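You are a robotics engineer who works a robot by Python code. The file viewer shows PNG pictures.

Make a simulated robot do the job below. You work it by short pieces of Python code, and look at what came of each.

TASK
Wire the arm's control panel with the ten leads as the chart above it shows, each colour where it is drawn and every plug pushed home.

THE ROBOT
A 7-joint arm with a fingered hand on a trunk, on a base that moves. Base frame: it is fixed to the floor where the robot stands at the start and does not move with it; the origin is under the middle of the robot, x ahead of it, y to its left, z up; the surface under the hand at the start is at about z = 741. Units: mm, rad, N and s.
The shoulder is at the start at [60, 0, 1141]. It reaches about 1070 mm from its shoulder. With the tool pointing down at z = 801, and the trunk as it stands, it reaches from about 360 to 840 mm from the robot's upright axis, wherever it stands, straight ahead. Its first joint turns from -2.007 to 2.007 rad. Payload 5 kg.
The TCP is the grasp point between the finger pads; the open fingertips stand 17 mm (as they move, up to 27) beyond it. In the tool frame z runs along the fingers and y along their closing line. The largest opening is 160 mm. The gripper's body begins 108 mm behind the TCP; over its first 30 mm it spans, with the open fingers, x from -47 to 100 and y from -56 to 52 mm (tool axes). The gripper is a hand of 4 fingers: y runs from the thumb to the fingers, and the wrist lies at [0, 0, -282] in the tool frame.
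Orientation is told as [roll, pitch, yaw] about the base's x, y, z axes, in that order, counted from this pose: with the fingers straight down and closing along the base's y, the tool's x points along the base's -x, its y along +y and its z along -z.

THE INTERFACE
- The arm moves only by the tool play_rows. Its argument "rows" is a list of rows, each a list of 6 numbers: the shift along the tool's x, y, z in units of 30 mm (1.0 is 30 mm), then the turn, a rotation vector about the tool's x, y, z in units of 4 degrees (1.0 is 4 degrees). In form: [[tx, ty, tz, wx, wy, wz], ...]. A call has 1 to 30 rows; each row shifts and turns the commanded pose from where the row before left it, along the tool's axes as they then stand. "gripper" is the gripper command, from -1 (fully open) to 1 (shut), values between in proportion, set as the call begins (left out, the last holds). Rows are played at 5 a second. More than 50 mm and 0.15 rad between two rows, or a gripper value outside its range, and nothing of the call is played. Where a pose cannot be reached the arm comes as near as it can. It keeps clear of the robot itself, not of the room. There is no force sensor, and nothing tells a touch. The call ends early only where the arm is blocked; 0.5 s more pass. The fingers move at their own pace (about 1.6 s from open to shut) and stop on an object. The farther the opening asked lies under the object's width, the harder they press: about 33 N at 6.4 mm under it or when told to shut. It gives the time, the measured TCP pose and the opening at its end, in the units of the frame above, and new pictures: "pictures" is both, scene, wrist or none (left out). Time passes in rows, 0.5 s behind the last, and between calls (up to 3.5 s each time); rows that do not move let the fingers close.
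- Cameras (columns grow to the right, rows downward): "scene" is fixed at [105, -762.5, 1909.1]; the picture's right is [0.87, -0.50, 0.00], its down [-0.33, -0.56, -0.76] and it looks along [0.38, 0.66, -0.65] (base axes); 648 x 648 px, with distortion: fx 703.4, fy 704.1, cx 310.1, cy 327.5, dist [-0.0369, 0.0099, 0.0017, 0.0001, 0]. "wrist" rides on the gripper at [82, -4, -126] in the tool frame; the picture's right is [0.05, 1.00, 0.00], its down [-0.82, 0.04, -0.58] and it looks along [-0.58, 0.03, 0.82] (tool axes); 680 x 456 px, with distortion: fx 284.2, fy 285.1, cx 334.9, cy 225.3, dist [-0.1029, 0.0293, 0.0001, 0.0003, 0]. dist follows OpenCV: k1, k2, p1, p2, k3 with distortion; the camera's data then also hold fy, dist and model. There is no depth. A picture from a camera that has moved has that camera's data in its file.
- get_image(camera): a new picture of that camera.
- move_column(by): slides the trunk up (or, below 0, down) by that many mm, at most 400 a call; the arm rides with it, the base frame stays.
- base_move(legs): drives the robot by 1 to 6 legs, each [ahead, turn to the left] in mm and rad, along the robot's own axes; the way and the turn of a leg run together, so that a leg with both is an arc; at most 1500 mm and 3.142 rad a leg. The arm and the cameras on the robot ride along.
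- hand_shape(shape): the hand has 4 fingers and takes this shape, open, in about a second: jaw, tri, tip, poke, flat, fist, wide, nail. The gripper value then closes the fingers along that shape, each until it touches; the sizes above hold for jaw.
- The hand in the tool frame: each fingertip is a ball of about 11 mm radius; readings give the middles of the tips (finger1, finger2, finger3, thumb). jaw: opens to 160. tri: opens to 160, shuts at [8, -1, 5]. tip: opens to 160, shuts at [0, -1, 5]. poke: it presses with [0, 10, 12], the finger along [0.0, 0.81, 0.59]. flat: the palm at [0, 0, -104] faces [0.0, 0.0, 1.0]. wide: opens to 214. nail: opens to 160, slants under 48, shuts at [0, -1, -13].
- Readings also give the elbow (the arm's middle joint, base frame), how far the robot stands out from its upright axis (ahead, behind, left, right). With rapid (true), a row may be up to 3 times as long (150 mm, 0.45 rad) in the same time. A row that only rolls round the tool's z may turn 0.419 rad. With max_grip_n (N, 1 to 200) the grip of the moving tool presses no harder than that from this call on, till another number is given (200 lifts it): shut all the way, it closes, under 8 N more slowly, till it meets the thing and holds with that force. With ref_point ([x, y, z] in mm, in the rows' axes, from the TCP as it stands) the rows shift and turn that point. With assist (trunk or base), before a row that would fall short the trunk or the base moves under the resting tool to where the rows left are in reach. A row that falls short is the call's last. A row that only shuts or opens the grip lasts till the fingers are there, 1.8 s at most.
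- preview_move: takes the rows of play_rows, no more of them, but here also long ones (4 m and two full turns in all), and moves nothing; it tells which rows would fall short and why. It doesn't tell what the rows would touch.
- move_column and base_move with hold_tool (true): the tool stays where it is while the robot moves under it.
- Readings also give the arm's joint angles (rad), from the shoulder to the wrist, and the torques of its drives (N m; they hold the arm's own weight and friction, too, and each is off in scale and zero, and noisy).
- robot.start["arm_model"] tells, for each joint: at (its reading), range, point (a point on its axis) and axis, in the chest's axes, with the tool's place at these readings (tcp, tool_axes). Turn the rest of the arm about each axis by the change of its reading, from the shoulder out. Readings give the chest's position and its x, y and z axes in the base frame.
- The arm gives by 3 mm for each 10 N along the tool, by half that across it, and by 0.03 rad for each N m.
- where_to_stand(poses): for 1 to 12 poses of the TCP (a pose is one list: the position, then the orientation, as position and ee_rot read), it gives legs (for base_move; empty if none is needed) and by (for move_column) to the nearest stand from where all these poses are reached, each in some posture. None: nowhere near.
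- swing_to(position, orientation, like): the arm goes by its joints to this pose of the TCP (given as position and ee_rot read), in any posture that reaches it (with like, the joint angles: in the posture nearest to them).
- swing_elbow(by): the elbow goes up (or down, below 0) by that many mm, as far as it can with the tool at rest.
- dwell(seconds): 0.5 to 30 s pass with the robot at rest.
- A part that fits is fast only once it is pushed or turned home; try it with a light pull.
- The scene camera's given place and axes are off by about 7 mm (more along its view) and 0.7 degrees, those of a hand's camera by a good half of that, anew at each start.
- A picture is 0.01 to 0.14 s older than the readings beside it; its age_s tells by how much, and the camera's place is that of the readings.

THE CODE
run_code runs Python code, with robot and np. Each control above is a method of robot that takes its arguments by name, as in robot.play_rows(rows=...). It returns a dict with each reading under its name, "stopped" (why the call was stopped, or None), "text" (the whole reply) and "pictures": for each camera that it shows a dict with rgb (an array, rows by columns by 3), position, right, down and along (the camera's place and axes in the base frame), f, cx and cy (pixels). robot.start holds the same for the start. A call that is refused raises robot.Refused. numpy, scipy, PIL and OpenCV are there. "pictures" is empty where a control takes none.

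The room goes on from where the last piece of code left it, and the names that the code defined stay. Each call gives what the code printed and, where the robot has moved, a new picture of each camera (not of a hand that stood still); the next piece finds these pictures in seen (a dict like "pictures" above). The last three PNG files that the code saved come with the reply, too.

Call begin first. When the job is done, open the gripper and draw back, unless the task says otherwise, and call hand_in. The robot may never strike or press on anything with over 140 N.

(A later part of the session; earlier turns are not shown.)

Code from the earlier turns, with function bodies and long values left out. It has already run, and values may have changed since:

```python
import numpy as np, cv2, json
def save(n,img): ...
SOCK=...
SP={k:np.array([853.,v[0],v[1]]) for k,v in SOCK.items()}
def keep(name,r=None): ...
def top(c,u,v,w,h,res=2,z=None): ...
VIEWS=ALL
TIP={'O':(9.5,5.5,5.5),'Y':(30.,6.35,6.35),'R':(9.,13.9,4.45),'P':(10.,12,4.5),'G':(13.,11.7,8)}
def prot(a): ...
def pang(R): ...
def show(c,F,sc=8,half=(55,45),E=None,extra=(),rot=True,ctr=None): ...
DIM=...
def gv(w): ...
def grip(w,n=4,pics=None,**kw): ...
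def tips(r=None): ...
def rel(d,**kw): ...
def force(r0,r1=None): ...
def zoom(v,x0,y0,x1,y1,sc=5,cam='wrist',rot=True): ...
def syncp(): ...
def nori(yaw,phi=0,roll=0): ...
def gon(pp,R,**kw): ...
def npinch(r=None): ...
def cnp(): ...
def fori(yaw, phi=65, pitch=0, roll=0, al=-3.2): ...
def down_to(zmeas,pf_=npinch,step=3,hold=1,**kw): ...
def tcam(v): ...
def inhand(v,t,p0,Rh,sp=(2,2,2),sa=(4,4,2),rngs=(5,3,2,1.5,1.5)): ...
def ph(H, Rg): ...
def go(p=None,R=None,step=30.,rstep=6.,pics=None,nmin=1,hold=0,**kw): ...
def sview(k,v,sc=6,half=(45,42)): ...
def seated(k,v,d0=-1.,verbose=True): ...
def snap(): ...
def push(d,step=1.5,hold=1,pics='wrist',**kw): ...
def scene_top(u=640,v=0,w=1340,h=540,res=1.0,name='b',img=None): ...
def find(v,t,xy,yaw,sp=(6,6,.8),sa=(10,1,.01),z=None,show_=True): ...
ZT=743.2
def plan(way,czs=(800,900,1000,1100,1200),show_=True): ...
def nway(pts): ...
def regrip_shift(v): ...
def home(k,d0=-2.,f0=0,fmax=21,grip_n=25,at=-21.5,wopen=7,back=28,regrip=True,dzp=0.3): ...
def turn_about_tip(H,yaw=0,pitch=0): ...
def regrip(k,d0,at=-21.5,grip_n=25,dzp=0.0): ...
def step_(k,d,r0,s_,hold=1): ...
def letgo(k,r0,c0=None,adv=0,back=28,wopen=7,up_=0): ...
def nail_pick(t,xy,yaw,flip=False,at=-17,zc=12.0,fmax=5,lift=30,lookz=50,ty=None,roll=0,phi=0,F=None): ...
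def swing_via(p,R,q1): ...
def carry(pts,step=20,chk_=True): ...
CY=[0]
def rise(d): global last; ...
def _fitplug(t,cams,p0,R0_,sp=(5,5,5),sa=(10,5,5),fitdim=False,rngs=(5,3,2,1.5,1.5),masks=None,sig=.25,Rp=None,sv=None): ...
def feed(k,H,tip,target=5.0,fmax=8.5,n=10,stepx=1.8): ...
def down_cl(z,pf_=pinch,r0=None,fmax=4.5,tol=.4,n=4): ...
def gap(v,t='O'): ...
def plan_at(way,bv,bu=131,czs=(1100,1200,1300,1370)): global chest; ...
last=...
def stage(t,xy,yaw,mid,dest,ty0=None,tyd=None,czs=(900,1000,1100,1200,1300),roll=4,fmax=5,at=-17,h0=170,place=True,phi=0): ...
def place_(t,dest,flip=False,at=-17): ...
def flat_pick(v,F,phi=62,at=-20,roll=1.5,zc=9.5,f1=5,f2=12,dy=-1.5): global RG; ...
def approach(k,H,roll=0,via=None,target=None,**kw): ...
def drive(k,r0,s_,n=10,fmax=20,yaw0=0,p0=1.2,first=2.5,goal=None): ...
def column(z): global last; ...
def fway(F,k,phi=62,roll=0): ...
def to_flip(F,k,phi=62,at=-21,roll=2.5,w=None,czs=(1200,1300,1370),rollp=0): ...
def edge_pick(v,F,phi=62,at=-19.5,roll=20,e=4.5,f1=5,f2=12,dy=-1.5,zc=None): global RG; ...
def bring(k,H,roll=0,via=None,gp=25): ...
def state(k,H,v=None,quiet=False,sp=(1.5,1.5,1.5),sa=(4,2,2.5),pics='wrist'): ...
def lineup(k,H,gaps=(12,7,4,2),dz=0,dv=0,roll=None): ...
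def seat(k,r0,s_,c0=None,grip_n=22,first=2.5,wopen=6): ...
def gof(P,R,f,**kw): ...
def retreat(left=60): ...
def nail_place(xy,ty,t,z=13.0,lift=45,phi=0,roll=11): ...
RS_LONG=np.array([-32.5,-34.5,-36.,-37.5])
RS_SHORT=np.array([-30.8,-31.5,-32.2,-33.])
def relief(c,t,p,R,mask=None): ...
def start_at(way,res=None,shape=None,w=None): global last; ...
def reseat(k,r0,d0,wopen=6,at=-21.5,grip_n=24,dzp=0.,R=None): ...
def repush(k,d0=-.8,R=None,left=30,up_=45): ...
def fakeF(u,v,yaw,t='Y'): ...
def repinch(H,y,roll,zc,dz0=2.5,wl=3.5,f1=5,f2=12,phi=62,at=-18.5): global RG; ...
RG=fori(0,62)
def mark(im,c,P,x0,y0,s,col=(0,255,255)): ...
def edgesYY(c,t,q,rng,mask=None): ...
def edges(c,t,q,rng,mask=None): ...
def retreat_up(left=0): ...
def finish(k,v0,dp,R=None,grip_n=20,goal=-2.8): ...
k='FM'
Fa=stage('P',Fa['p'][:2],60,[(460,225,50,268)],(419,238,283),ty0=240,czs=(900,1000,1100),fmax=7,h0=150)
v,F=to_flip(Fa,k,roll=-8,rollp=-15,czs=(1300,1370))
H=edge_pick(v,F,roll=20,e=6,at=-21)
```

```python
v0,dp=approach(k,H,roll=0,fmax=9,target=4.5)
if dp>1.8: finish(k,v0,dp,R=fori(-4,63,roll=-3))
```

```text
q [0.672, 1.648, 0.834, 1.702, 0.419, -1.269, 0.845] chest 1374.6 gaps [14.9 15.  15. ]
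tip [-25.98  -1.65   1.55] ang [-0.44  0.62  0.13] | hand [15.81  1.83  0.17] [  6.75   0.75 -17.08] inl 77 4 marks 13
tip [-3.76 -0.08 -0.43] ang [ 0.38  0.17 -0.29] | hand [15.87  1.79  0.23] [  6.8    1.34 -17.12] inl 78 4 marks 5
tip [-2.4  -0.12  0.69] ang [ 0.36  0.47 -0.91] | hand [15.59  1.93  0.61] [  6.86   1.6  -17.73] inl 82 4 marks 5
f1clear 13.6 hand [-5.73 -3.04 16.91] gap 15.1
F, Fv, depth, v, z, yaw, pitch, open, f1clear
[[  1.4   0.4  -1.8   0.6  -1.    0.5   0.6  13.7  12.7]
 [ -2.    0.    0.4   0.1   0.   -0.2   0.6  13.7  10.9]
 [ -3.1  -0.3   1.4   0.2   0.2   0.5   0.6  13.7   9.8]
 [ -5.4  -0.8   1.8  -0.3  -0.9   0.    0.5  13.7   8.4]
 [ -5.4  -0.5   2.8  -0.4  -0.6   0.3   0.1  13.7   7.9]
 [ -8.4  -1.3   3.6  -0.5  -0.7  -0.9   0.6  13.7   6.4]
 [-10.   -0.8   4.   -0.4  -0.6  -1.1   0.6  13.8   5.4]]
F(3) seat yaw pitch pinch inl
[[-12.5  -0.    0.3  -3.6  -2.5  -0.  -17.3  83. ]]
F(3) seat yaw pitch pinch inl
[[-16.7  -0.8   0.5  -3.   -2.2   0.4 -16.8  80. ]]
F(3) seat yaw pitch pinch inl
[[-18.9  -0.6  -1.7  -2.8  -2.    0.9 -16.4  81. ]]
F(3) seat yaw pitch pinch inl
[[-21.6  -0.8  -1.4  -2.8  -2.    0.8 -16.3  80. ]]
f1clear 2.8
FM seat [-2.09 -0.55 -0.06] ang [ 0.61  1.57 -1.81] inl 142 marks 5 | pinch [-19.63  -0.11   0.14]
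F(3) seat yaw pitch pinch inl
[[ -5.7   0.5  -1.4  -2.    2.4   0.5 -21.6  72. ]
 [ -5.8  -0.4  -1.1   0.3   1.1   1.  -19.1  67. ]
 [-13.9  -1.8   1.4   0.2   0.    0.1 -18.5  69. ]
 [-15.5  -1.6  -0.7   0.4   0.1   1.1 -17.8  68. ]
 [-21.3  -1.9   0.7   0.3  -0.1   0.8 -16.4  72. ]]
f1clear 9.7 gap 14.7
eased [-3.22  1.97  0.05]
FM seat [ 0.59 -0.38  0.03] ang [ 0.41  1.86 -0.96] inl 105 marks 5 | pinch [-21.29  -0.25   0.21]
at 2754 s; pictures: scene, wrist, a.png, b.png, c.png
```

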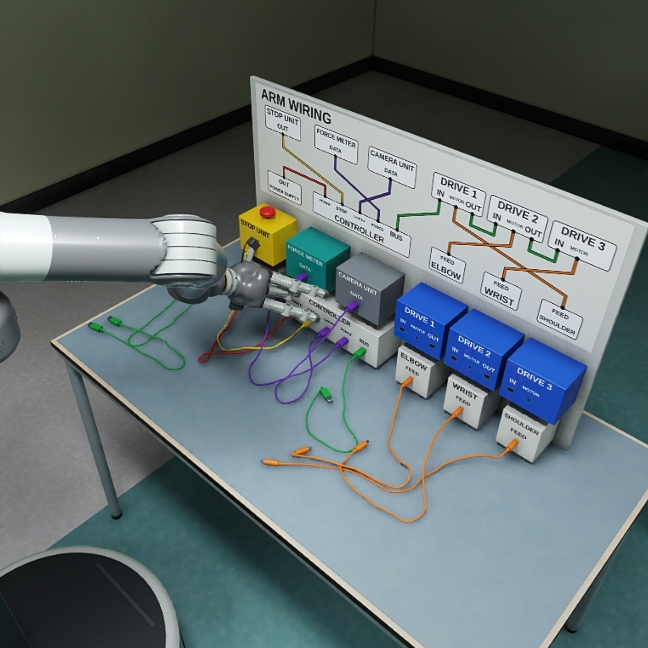

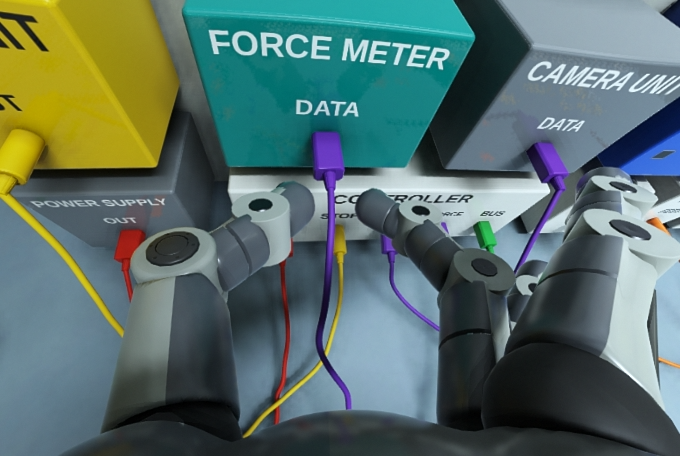

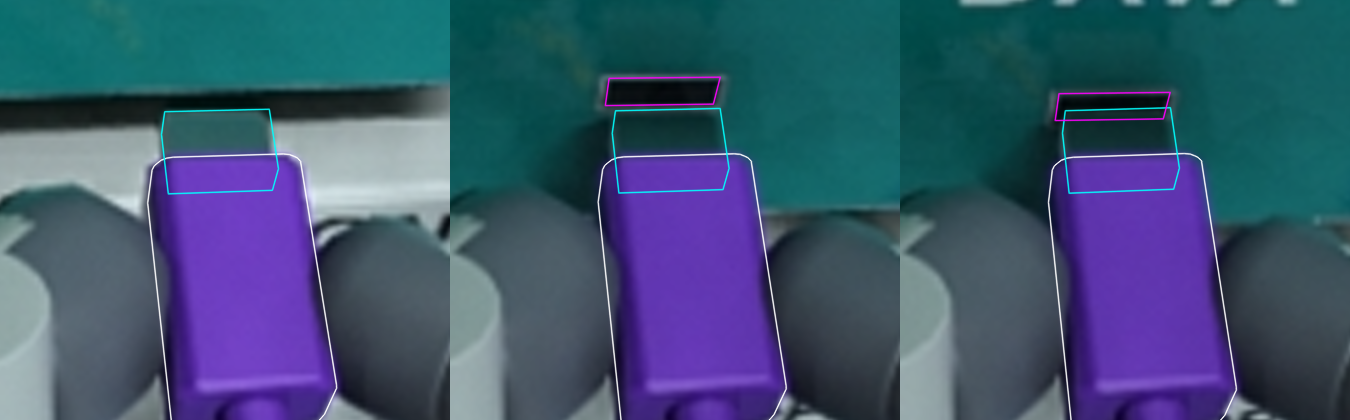

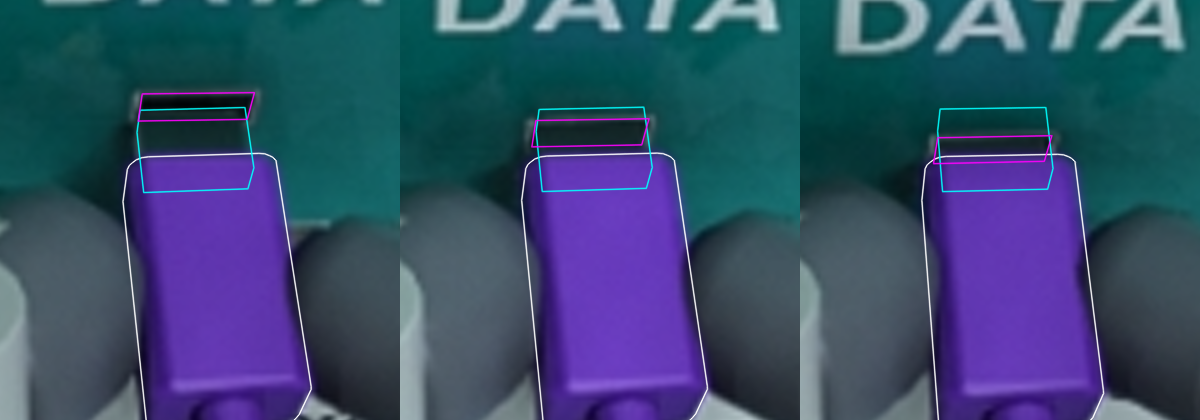

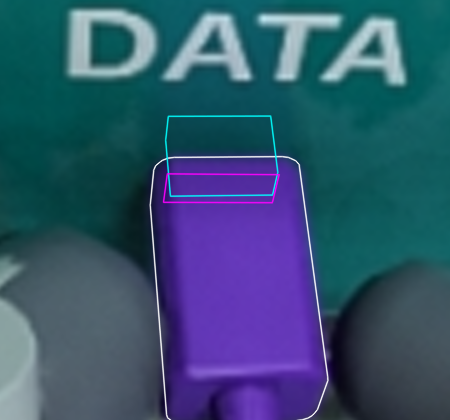

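```python
def finish(k,v0,dp,R=None,grip_n=20,dmin=4.2,**kw):
    t=SOCK[k][2];s_=dp-TIP[t][0];r0=v0['r']
    if dp<dmin:
        push(0,hold=2,pics=None,gripper=1.,max_grip_n=grip_n)
        for i in range(4):
            v,f,s_=drive(k,r0,s_,first=2.2,n=1)
            if s_+TIP[t][0]>dmin or -f[0]>17: break
    print('f1clear %.1f'%(SP[k][0]-tips()[0,0]-11))
    if s_+TIP[t][0]<3.4: save('c',sview(k,snap_fit(k,s_),6));print('not in');return
    return reseat(k,r0,s_,R=R,**kw)
def snap_fit(k,s_):
    v=snap();seated(k,v,d0=s_);return v
retreat_up(left=10)
go(np.array([690,-20,990.]),fori(0,40),step=20);v=snap()
save('a',top(v['cam'],700,-20,400,340,2.5))
go(np.array([660,200,1010.]),fori(0,40),step=25)
scene_top(640,-50,600,500,2,'b')
```

```text
at 2762 s; pictures: scene, wrist, a.png, b.png
```

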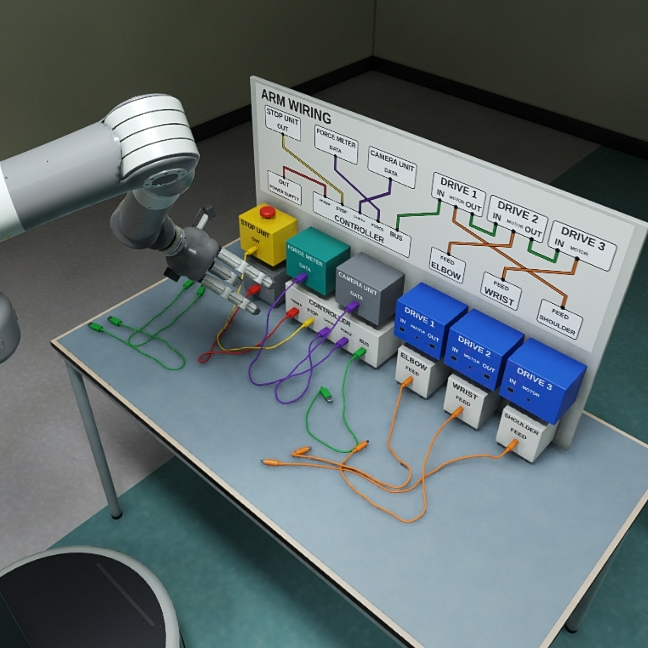

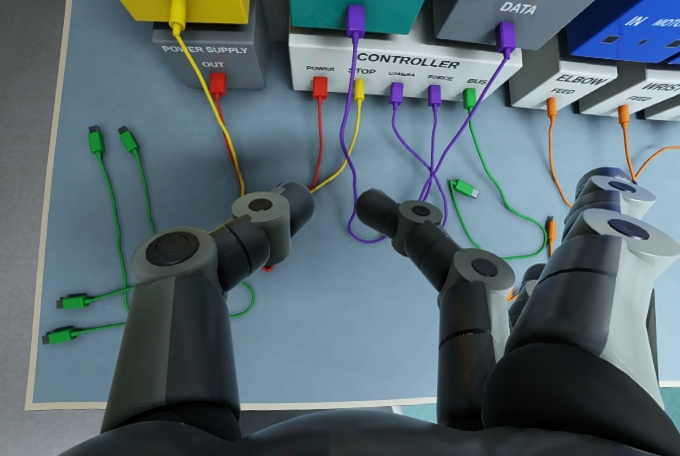

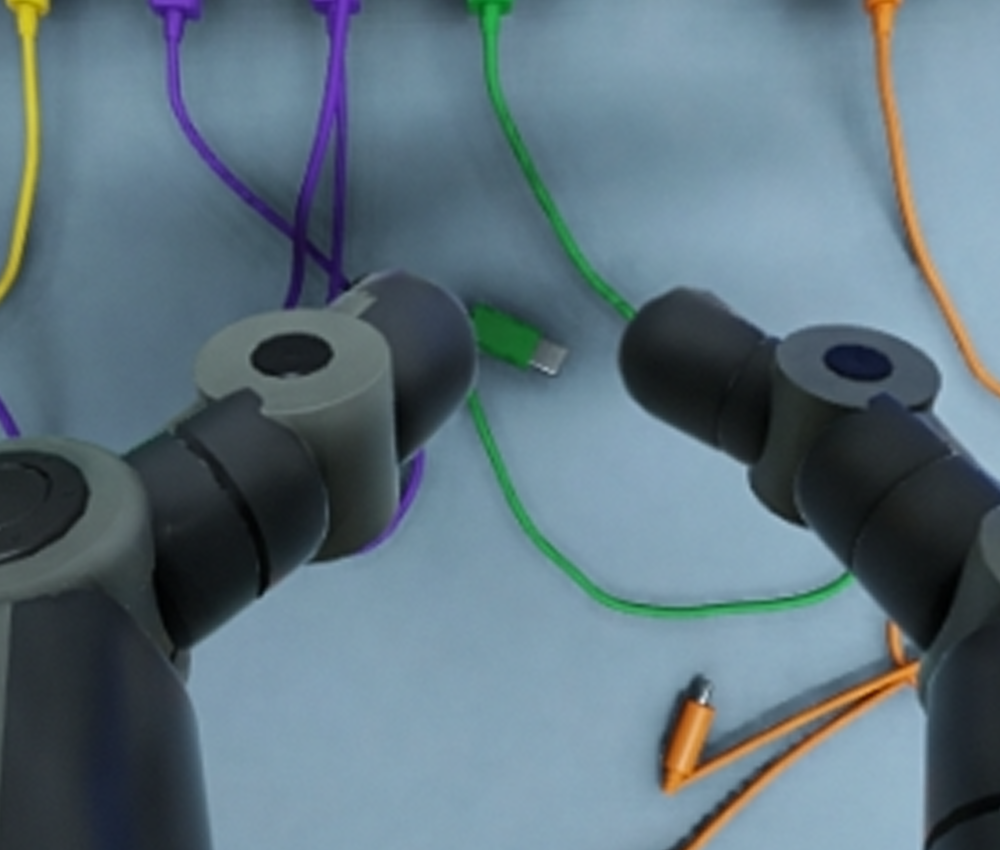

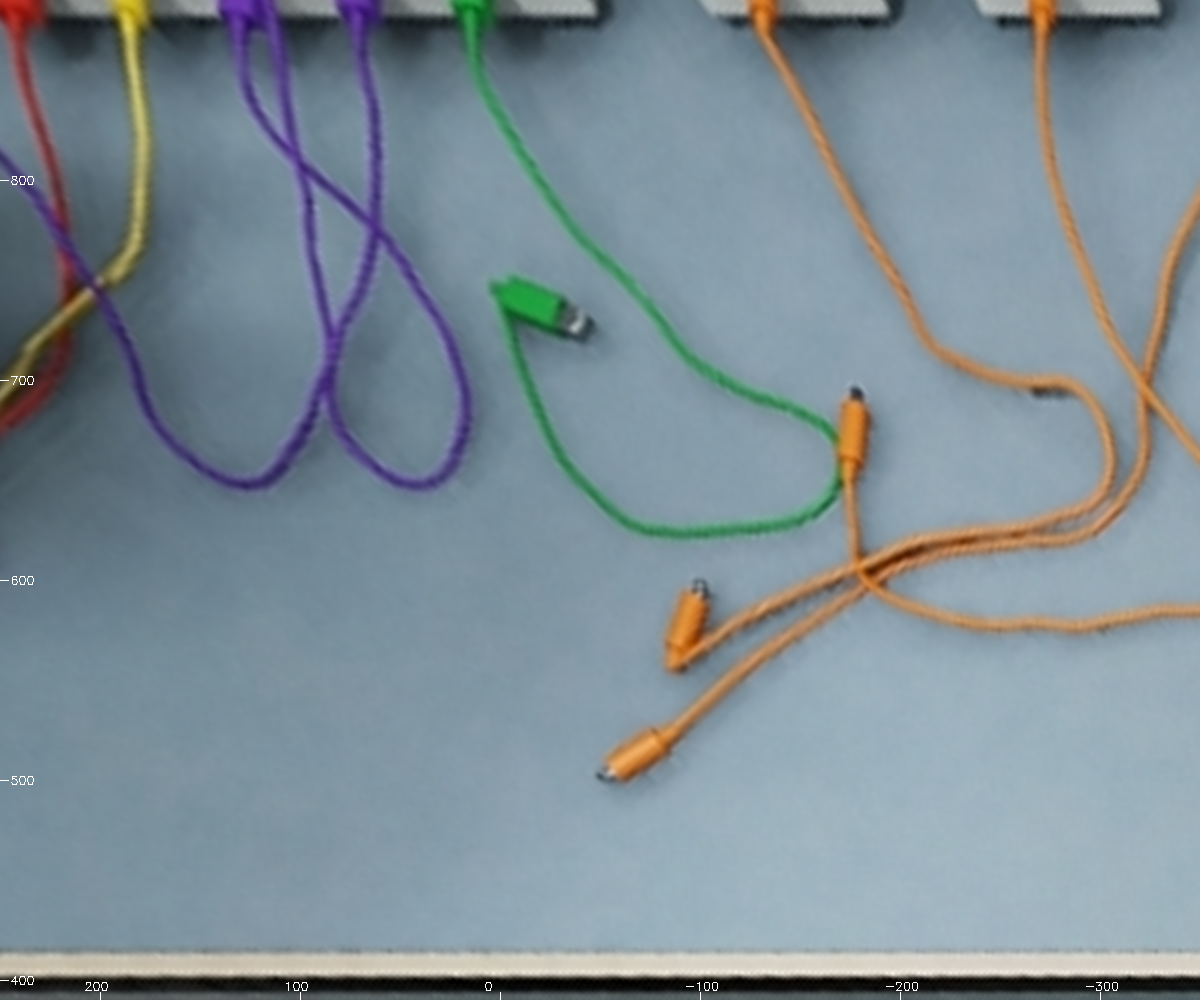

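```python
k='D1IN';RS=RS_SHORT
pts=[(715,-22,170,67),(735,-22,12,67),(690,-25,42,100),(600,-15,45,150),(500,80,50,220),(450,165,45,270),(418,195,32,279)]
way=nway(pts);res=plan(way,(900,1000,1100))
start_at(way,res,'nail',DIM['G'][1]+9)
gon([735,-22,ZT+62],nori(67),pics='wrist',hold=2,step=15);v=keep('pre')
F=find(v,'G',(731,-30),-113)
save('a',show(v['cam'],F,4,(70,60),E=F['E'][0]));save('b',top(v['cam'],720,-20,160,140,5))
```

```text
plan cz 900 margin 0.18 q6min 0.94 [ 0.32  0.68 -0.    0.97 -0.56  1.8   2.66] [-0.01 -0.03  0.    2.36 -0.25  0.94 -0.4 ]
plan cz 1000 margin 0.10 q6min 0.58 [ 0.32  0.72 -0.    1.17 -0.43  1.49  2.78] [-0.01  0.21  0.    2.44 -0.15  0.58 -0.3 ]
swing [0.307, 0.681, -0.033, 0.974, -0.532, 1.789, 2.644] chest 898.7
G p [730.15 -33.74 749.85] ang [-113.58   -0.23   -0.  ] dim [28.  15.7 12.1  2.8] n 97 93 mad 0.15 sd [0.12 0.29 0.54 0.28 0.93 0.01]
at 2782 s; pictures: scene, wrist, a.png, b.png
```

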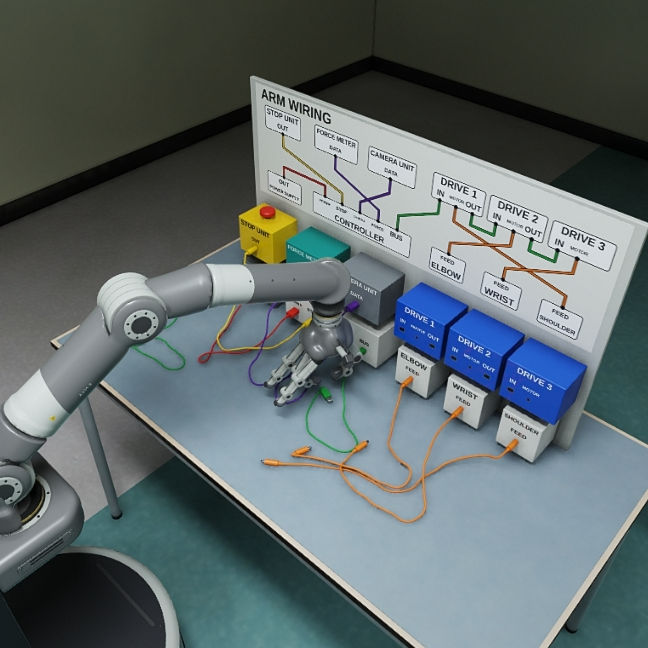

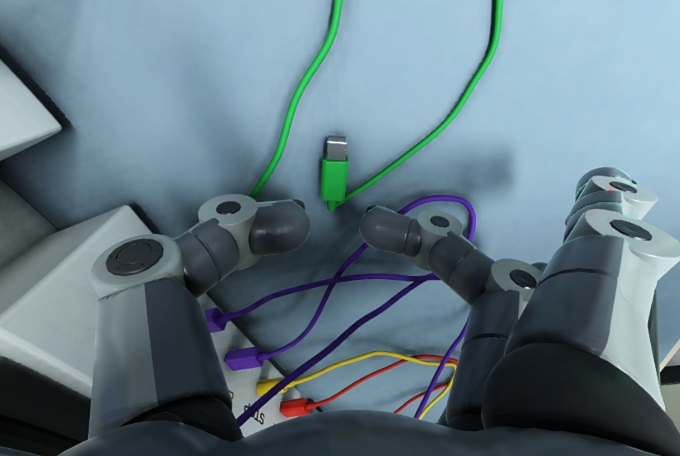

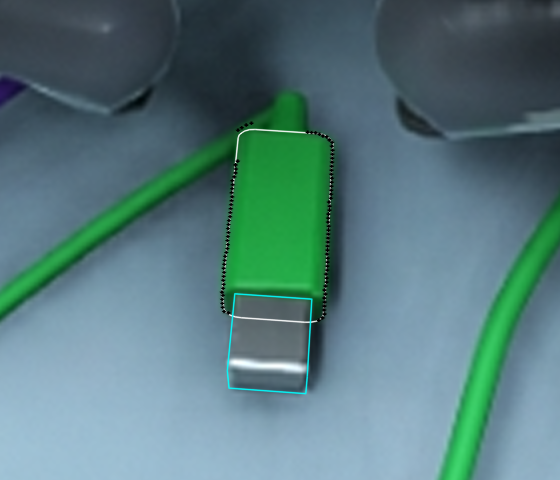

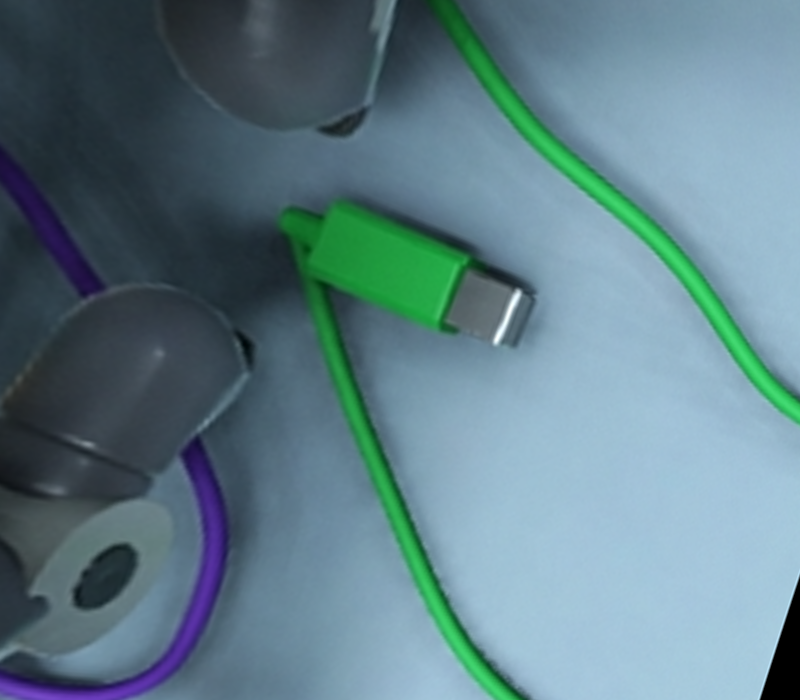

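```python
def nail_take(F,at=-17,flip=False,wo=10,roll=4,fmax=7,zc=12.3,lift=30,phi=0,ty=None,dl=0):
    t=F['t'];tgt=F['p']+at*F['R'][:,0]+dl*F['R'][:,1];d=tgt-npinch();d[2]=0
    ty=pang(F['R'])[0]+(180 if flip else 0) if ty is None else ty
    pp=cnp()+d;pp[2]=cnp()[2]-(npinch()[2]-ZT)+26;gon(pp,nori(ty,phi,roll=roll),step=10,hold=2,gripper=gv(DIM[t][1]+wo),max_grip_n=200);r0=last
    d=tgt-npinch();push([d[0],d[1],-3],step=3,pics=None)
    down_to(zc,step=2.5,pics='wrist');a=keep('x');print('down %.1f'%(npinch()[2]-ZT),force(r0),'tips',tips()[:,2]-ZT)
    grip(None,10,max_grip_n=fmax);print('shut',last['opening'])
    syncp();rel([0,0,lift],step=5,pics='both',hold=1);c=keep('x');print('up',last['opening']);syncp()
    save('a',np.hstack([zoom(w,265,170,405,280,4) for w in (a,c)]))
    if last['opening']<2: raise RuntimeError('empty')
nail_take(F,at=-10.5,flip=True,wo=8,lift=26);CY[0]=66.4
```

```text
down 12.4 [ 1.77 -0.6   0.32] tips [21.3  12.23 21.99 11.63]
shut 10.2
up 10.2
at 2789 s; pictures: scene, wrist, a.png
```

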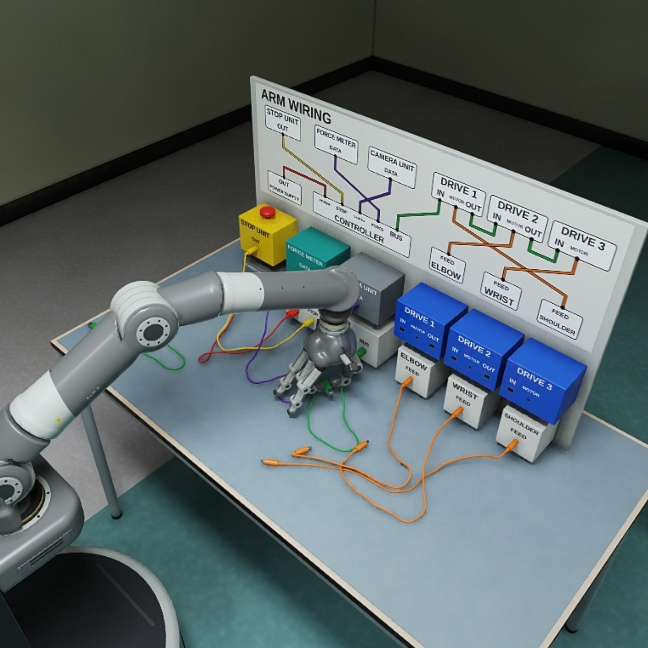

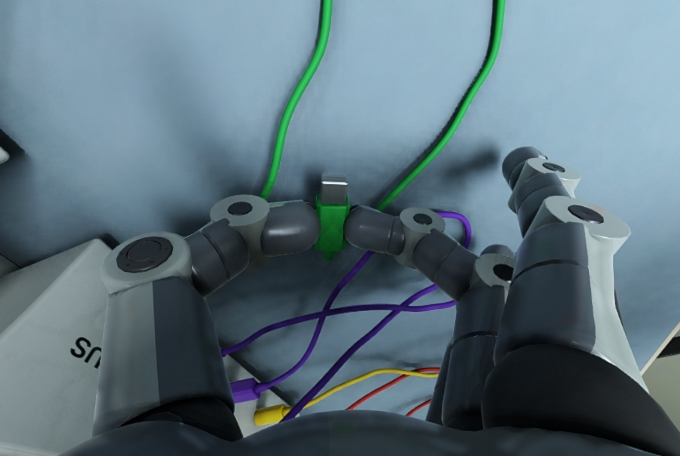

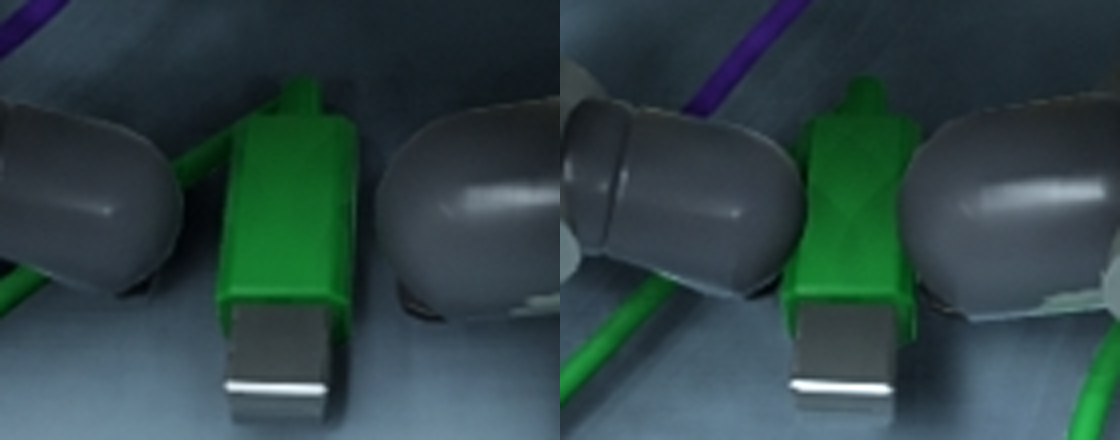

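```python
carry([None,(690,-30,44,95),(600,-15,48,150),(500,80,52,220),(450,165,45,270),(417,200,32,279)],step=16)
Fg=place_('G',(417,200,279),True,at=-10.5)
```

```text
margin 0.20 q6 0.94
carried [0.679, -0.044, 0.689, 2.363, -0.206, 0.949, -0.436] 10.1
G p [414.73 209.93 747.86] ang [133.47   0.8    0.  ] dim [28.  15.7 12.1  2.8] n 93 93 mad 0.19 sd [0.24 0.35 0.6  0.27 0.94 0.01]
e0 22.9
at 2806 s; pictures: scene, wrist, b.png
```

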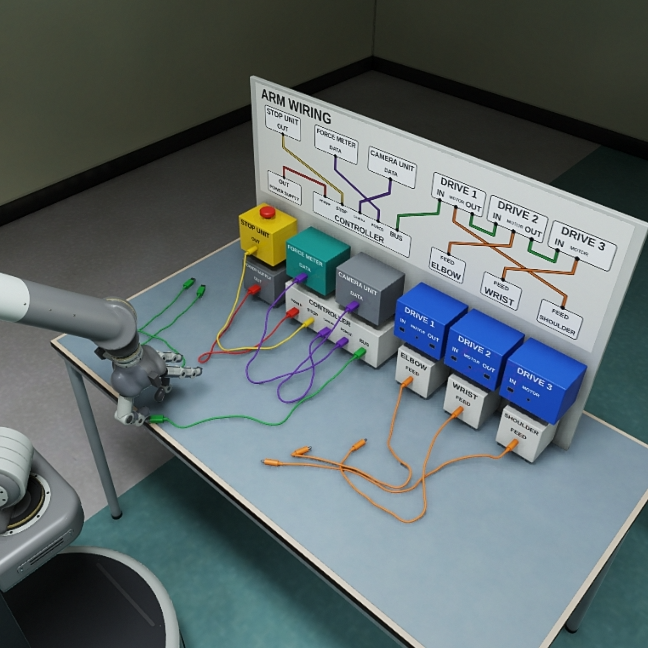

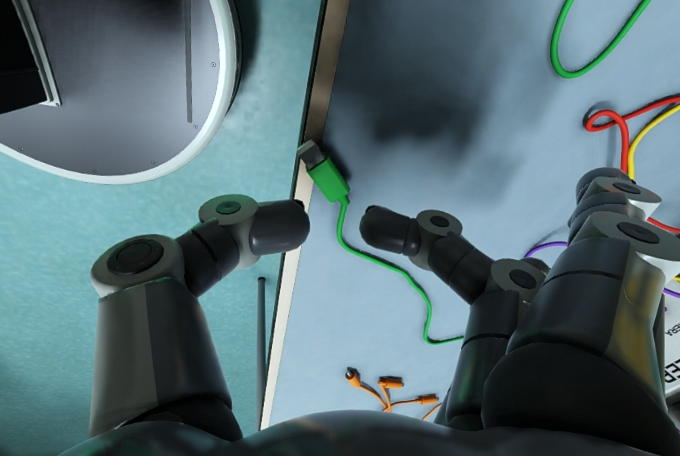

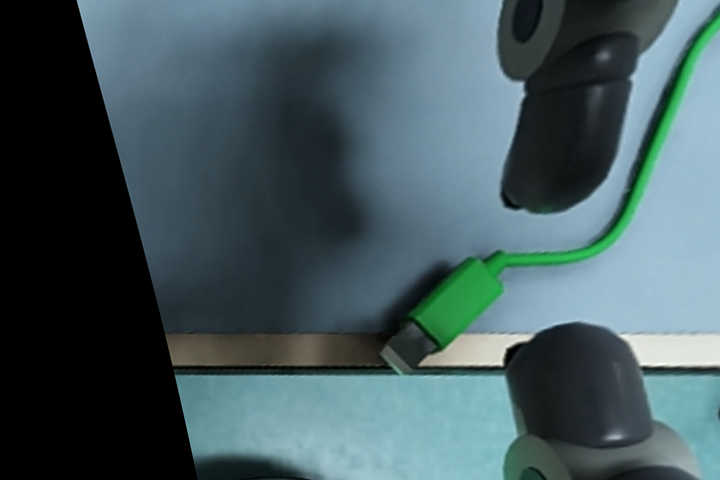

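```python
c=Fg['p']-18*Fg['R'][:,0]
gon([c[0],c[1],ZT+55],nori(313),step=12,pics='wrist',hold=2);v=keep('pre');F=find(v,'G',Fg['p'],133.5)
nail_take(F,at=-18,flip=True,wo=10,lift=20);CY[0]=pang(F['R'])[0]+180
carry([None,(420,172,32,274)],step=10)
Fg=place_('G',(417,172,274),True,at=-18)
```

```text
G p [414.81 210.78 749.43] ang [133.61   0.08   0.  ] dim [28.  15.7 12.1  2.8] n 96 96 mad 0.18 sd [0.26 0.26 0.57 0.22 0.96 0.01]
down 11.1 [ 0.26 -0.87  0.63] tips [21.57 11.32 16.28 10.62]
shut 11.3
up 11.3
margin 0.21 q6 0.95
carried [0.641, -0.035, 0.569, 2.36, -0.218, 0.939, -0.417] 11.4
G p [418.37 186.96 749.93] ang [94.41 -0.53  0.  ] dim [28.  15.7 12.1  2.8] n 87 86 mad 0.08 sd [0.17 0.36 0.58 0.3  0.91 0.01]
e0 14.3
at 2823 s; pictures: scene, wrist, a.png, b.png
```

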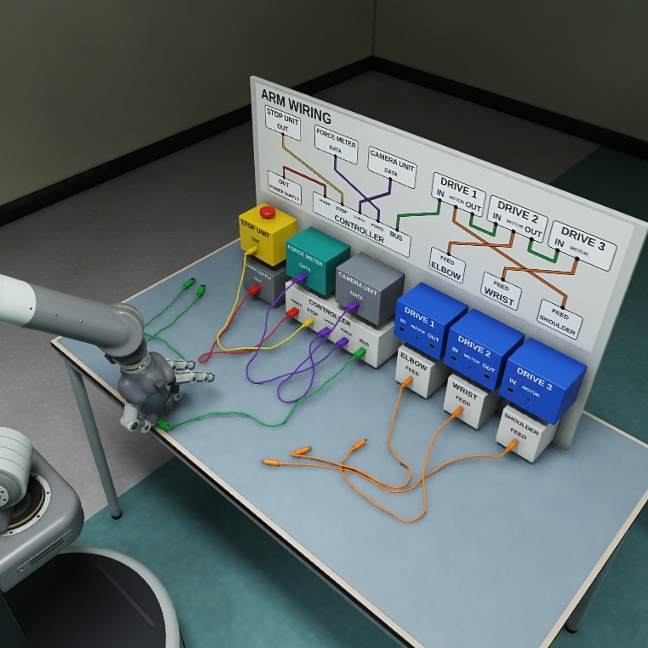

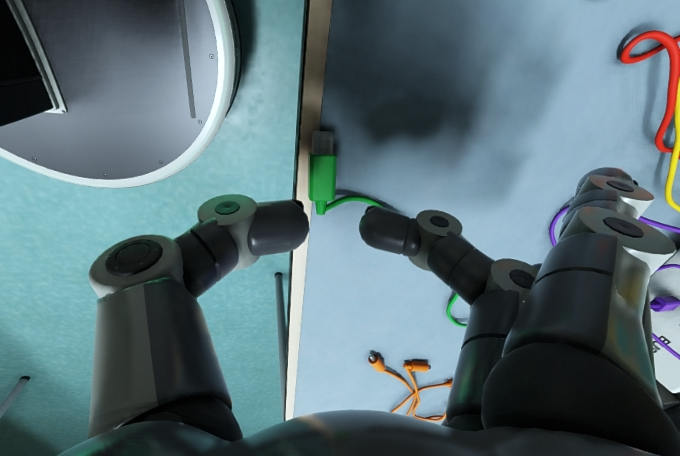

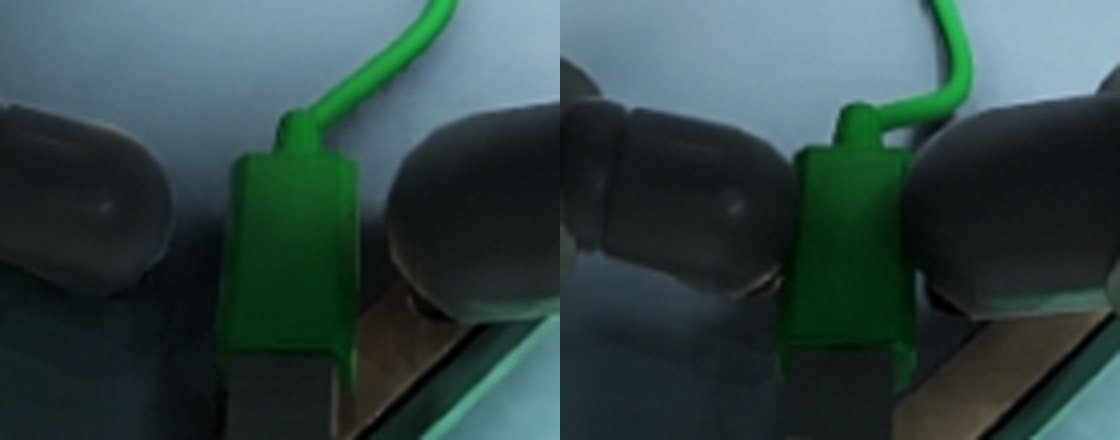

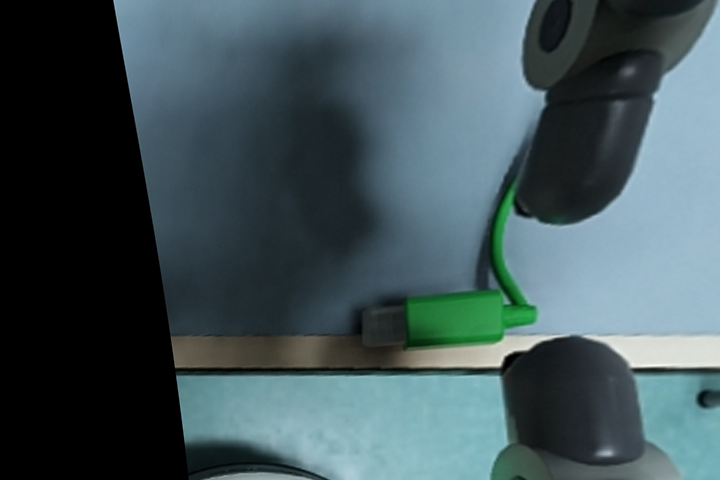

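```python
v,F=to_flip(Fg,k,roll=-8,rollp=-15,czs=(1300,1370))
H=edge_pick(v,F,roll=19,e=6,at=-19)
```

```text
plan cz 1300 margin 0.61 q6min 0.81 [ 0.73  1.17 -0.    1.96 -1.82 -1.33  1.64] [ 0.45  1.26 -0.    1.44 -0.16 -0.81  1.63]
plan cz 1370 margin 0.75 q6min 0.84 [ 0.73  1.35  0.    1.81 -1.81 -1.3   1.6 ] [ 0.45  1.43 -0.    1.29 -0.15 -0.84  1.63]
swing [0.747, 1.171, 0.017, 1.951, -1.843, -1.316, 1.646] chest 1301.5
G p [418.25 190.93 748.29] ang [94.   -1.04  0.  ] dim [28.  15.7 12.1  2.8] n 115 107 mad 0.23 sd [0.1  0.36 0.54 0.32 0.96 0.01]
edge 404.8 e0 14.8 shift -8.8
down 4.0/4.9 [0.06 0.17 0.29] [81.24 14.82 31.86 -7.49] off [0.41 0.48]
shut 12.1 4.2 [-0.82  0.04  0.74] gap 15.3
up 11.8 gap 15.2
in hand: front [ 9.66  0.1  -0.89] ang [  7.84  -5.58 -11.16] n 79 63 mad 0.22 sd [0.36 0.15 0.43 0.41 1.57 1.62]
[(-9.2, 9), (-15.2, 10), (-23.1, 14), (-8.2, 62), (-10.3, 57), (-11.2, 63)]
at 2853 s; pictures: scene, wrist, a.png
```

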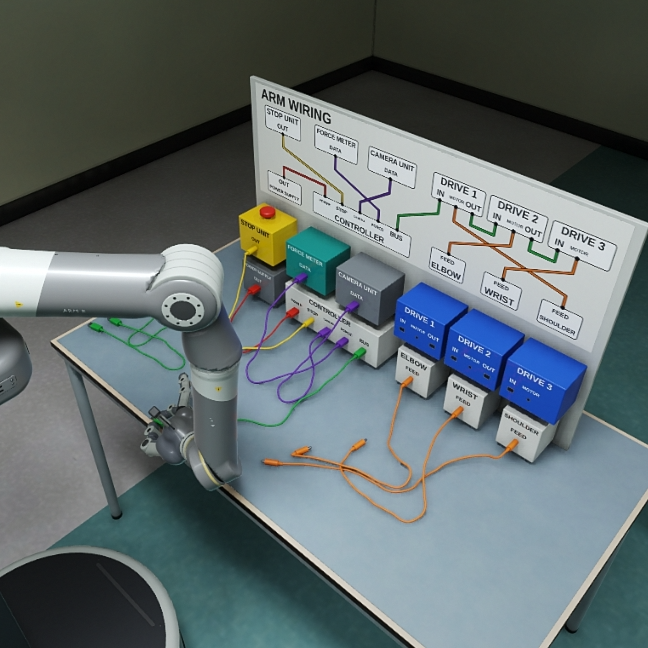

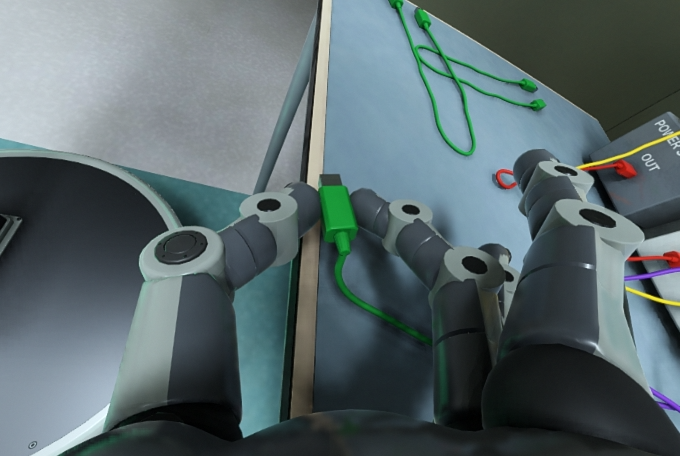

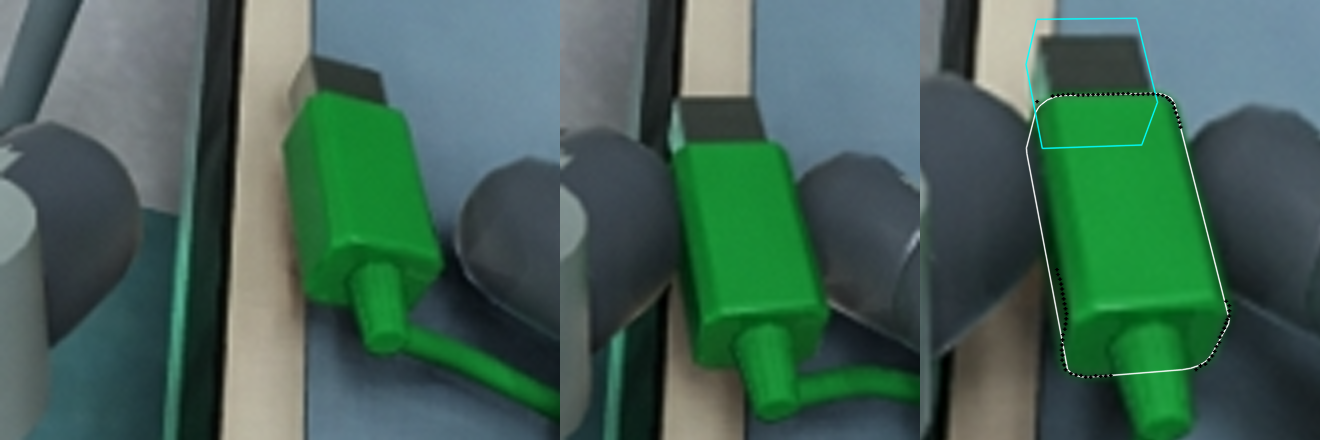

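```python
c=VIEWS[-1];Hs=[]
for pit in (-15,-5,5,15):
    for rr in (-12,-19):
        h=inhand(c,'G',H['p'],RG.T@prot([7,pit,rr]),sp=(3,3,2),sa=(5,8,6),rngs=(5,3,2,1.5,1.5));ph(h,RG);Hs.append(h)
Hs.sort(key=lambda h:-(h['inl']-20*h['mad']))
save('a',np.hstack([show(tcam(c),h,6,(36,52),E=h['E'][0],rot=False) for h in Hs[:3]]))
```

```text
in hand: front [8.23 0.72 0.31] ang [  5.38 -10.56 -12.42] n 76 63 mad 0.11 sd [0.7  0.27 0.5  0.63 1.95 1.43]
in hand: front [8.24 0.65 0.28] ang [  5.2  -10.8  -13.16] n 78 65 mad 0.13 sd [0.72 0.23 0.56 0.43 2.02 1.45]
in hand: front [8.3  0.67 0.28] ang [  5.5  -10.18 -12.11] n 79 65 mad 0.10 sd [0.56 0.24 0.55 0.61 1.8  1.44]
in hand: front [8.33 0.64 0.21] ang [  5.46 -10.37 -12.94] n 78 63 mad 0.11 sd [0.62 0.19 0.64 0.44 2.01 1.45]
in hand: front [ 8.87  0.4  -0.28] ang [  6.38  -8.77 -12.  ] n 77 62 mad 0.10 sd [0.48 0.23 0.64 0.69 2.05 1.68]
in hand: front [ 8.76  0.45 -0.16] ang [  6.09  -9.06 -12.57] n 79 63 mad 0.16 sd [0.5  0.17 0.68 0.46 2.11 1.51]
in hand: front [ 9.14  0.31 -0.51] ang [  6.86  -7.81 -11.67] n 76 60 mad 0.17 sd [0.37 0.22 0.69 0.72 2.11 1.76]
in hand: front [ 8.86  0.45 -0.28] ang [  6.46  -8.7  -11.93] n 77 62 mad 0.12 sd [0.36 0.15 0.7  0.45 2.04 1.61]
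at 2853 s; pictures: a.png
```

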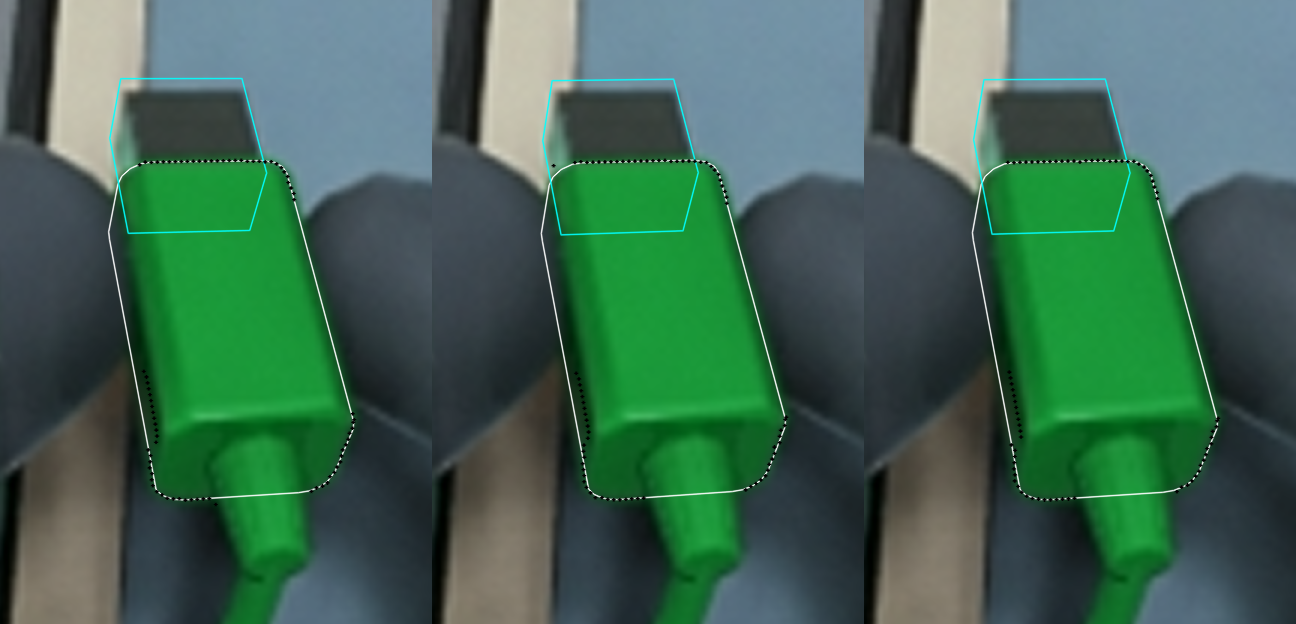

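```python
H=Hs[0];ph(H,RG)
v0,dp=approach(k,H,roll=0,fmax=9,target=6)
```

```text
in hand: front [8.3  0.67 0.28] ang [  5.5  -10.18 -12.11] n 79 65 mad 0.10 sd [0.56 0.24 0.55 0.61 1.8  1.44]
q [0.93, 1.408, 0.552, 1.602, -0.138, -0.981, 1.241] chest 1300.5 gaps [15.3 15.3 15.3]
tip [-25.25  -0.15  -0.09] ang [-1.41  2.1  -3.07] | hand [9.1  0.15 0.15] [  4.56  -7.6  -15.35] inl 71 3 marks 20
tip [-3.65  0.68 -0.04] ang [0.05 0.29 0.14] | hand [9.29 0.05 0.  ] [  4.76  -6.88 -15.69] inl 65 3 marks 14
tip [-2.94 -0.08 -0.22] ang [0.09 0.42 0.11] | hand [9.27 0.09 0.04] [  4.81  -6.81 -15.73] inl 66 3 marks 13
f1clear 20.3 hand [-6.35  5.75 16.41] gap 15.3
F, Fv, depth, v, z, yaw, pitch, open, f1clear
[[ -0.6   0.3  -0.5   0.4   0.3   0.    0.8  11.3  19.7]
 [  0.1   0.1   0.3  -1.1  -1.    0.1   0.6  11.3  17.1]
 [ -3.2  -0.    2.4  -0.4  -0.2  -1.5   0.9  11.2  15.2]
 [ -3.7   0.5   2.5  -0.2   0.1  -2.1   0.8  11.6  12.9]
 [ -8.5   1.6   2.5  -0.2   0.3  -1.5   1.4  11.5  11.9]
 [-11.4   3.4   2.7  -0.1   0.2  -1.1   1.2  11.6  10.9]]
at 2873 s; pictures: scene, wrist, a.png, b.png
```

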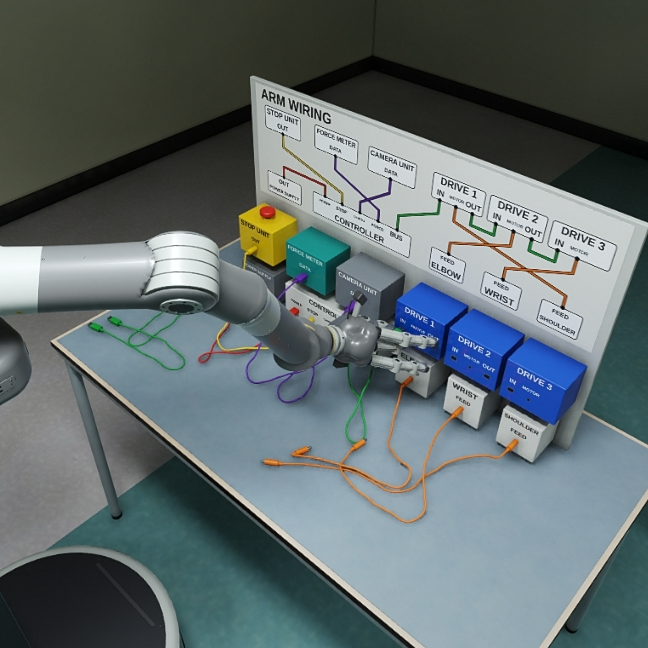

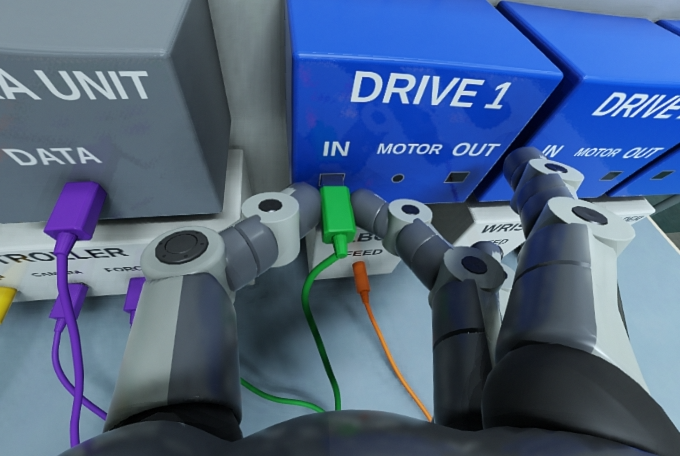

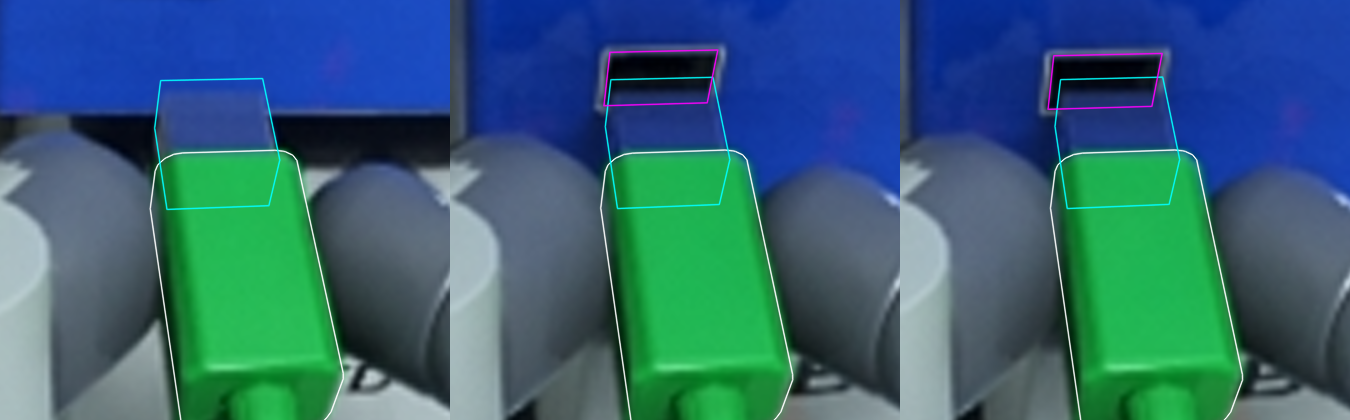

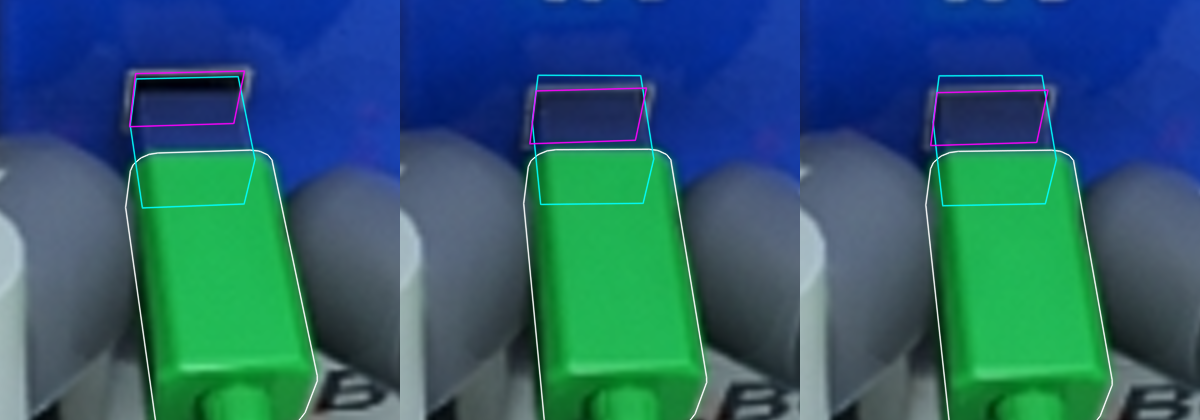

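```python
v=snap();F=seated(k,v,d0=-9.4);print(force(v0['r']))
save('a',np.hstack([zoom(v,305,160,365,215,12,rot=False),zoom(v0,305,155,365,210,12,rot=False)]))
```

```text
D1IN seat [-9.35 -0.06  0.01] ang [-0.97  1.37 -0.1 ] inl 67 marks 9 | pinch [-17.53   1.35  -1.52]
[-10.67   3.04   1.18]
at 2873 s; pictures: scene, wrist, a.png
```

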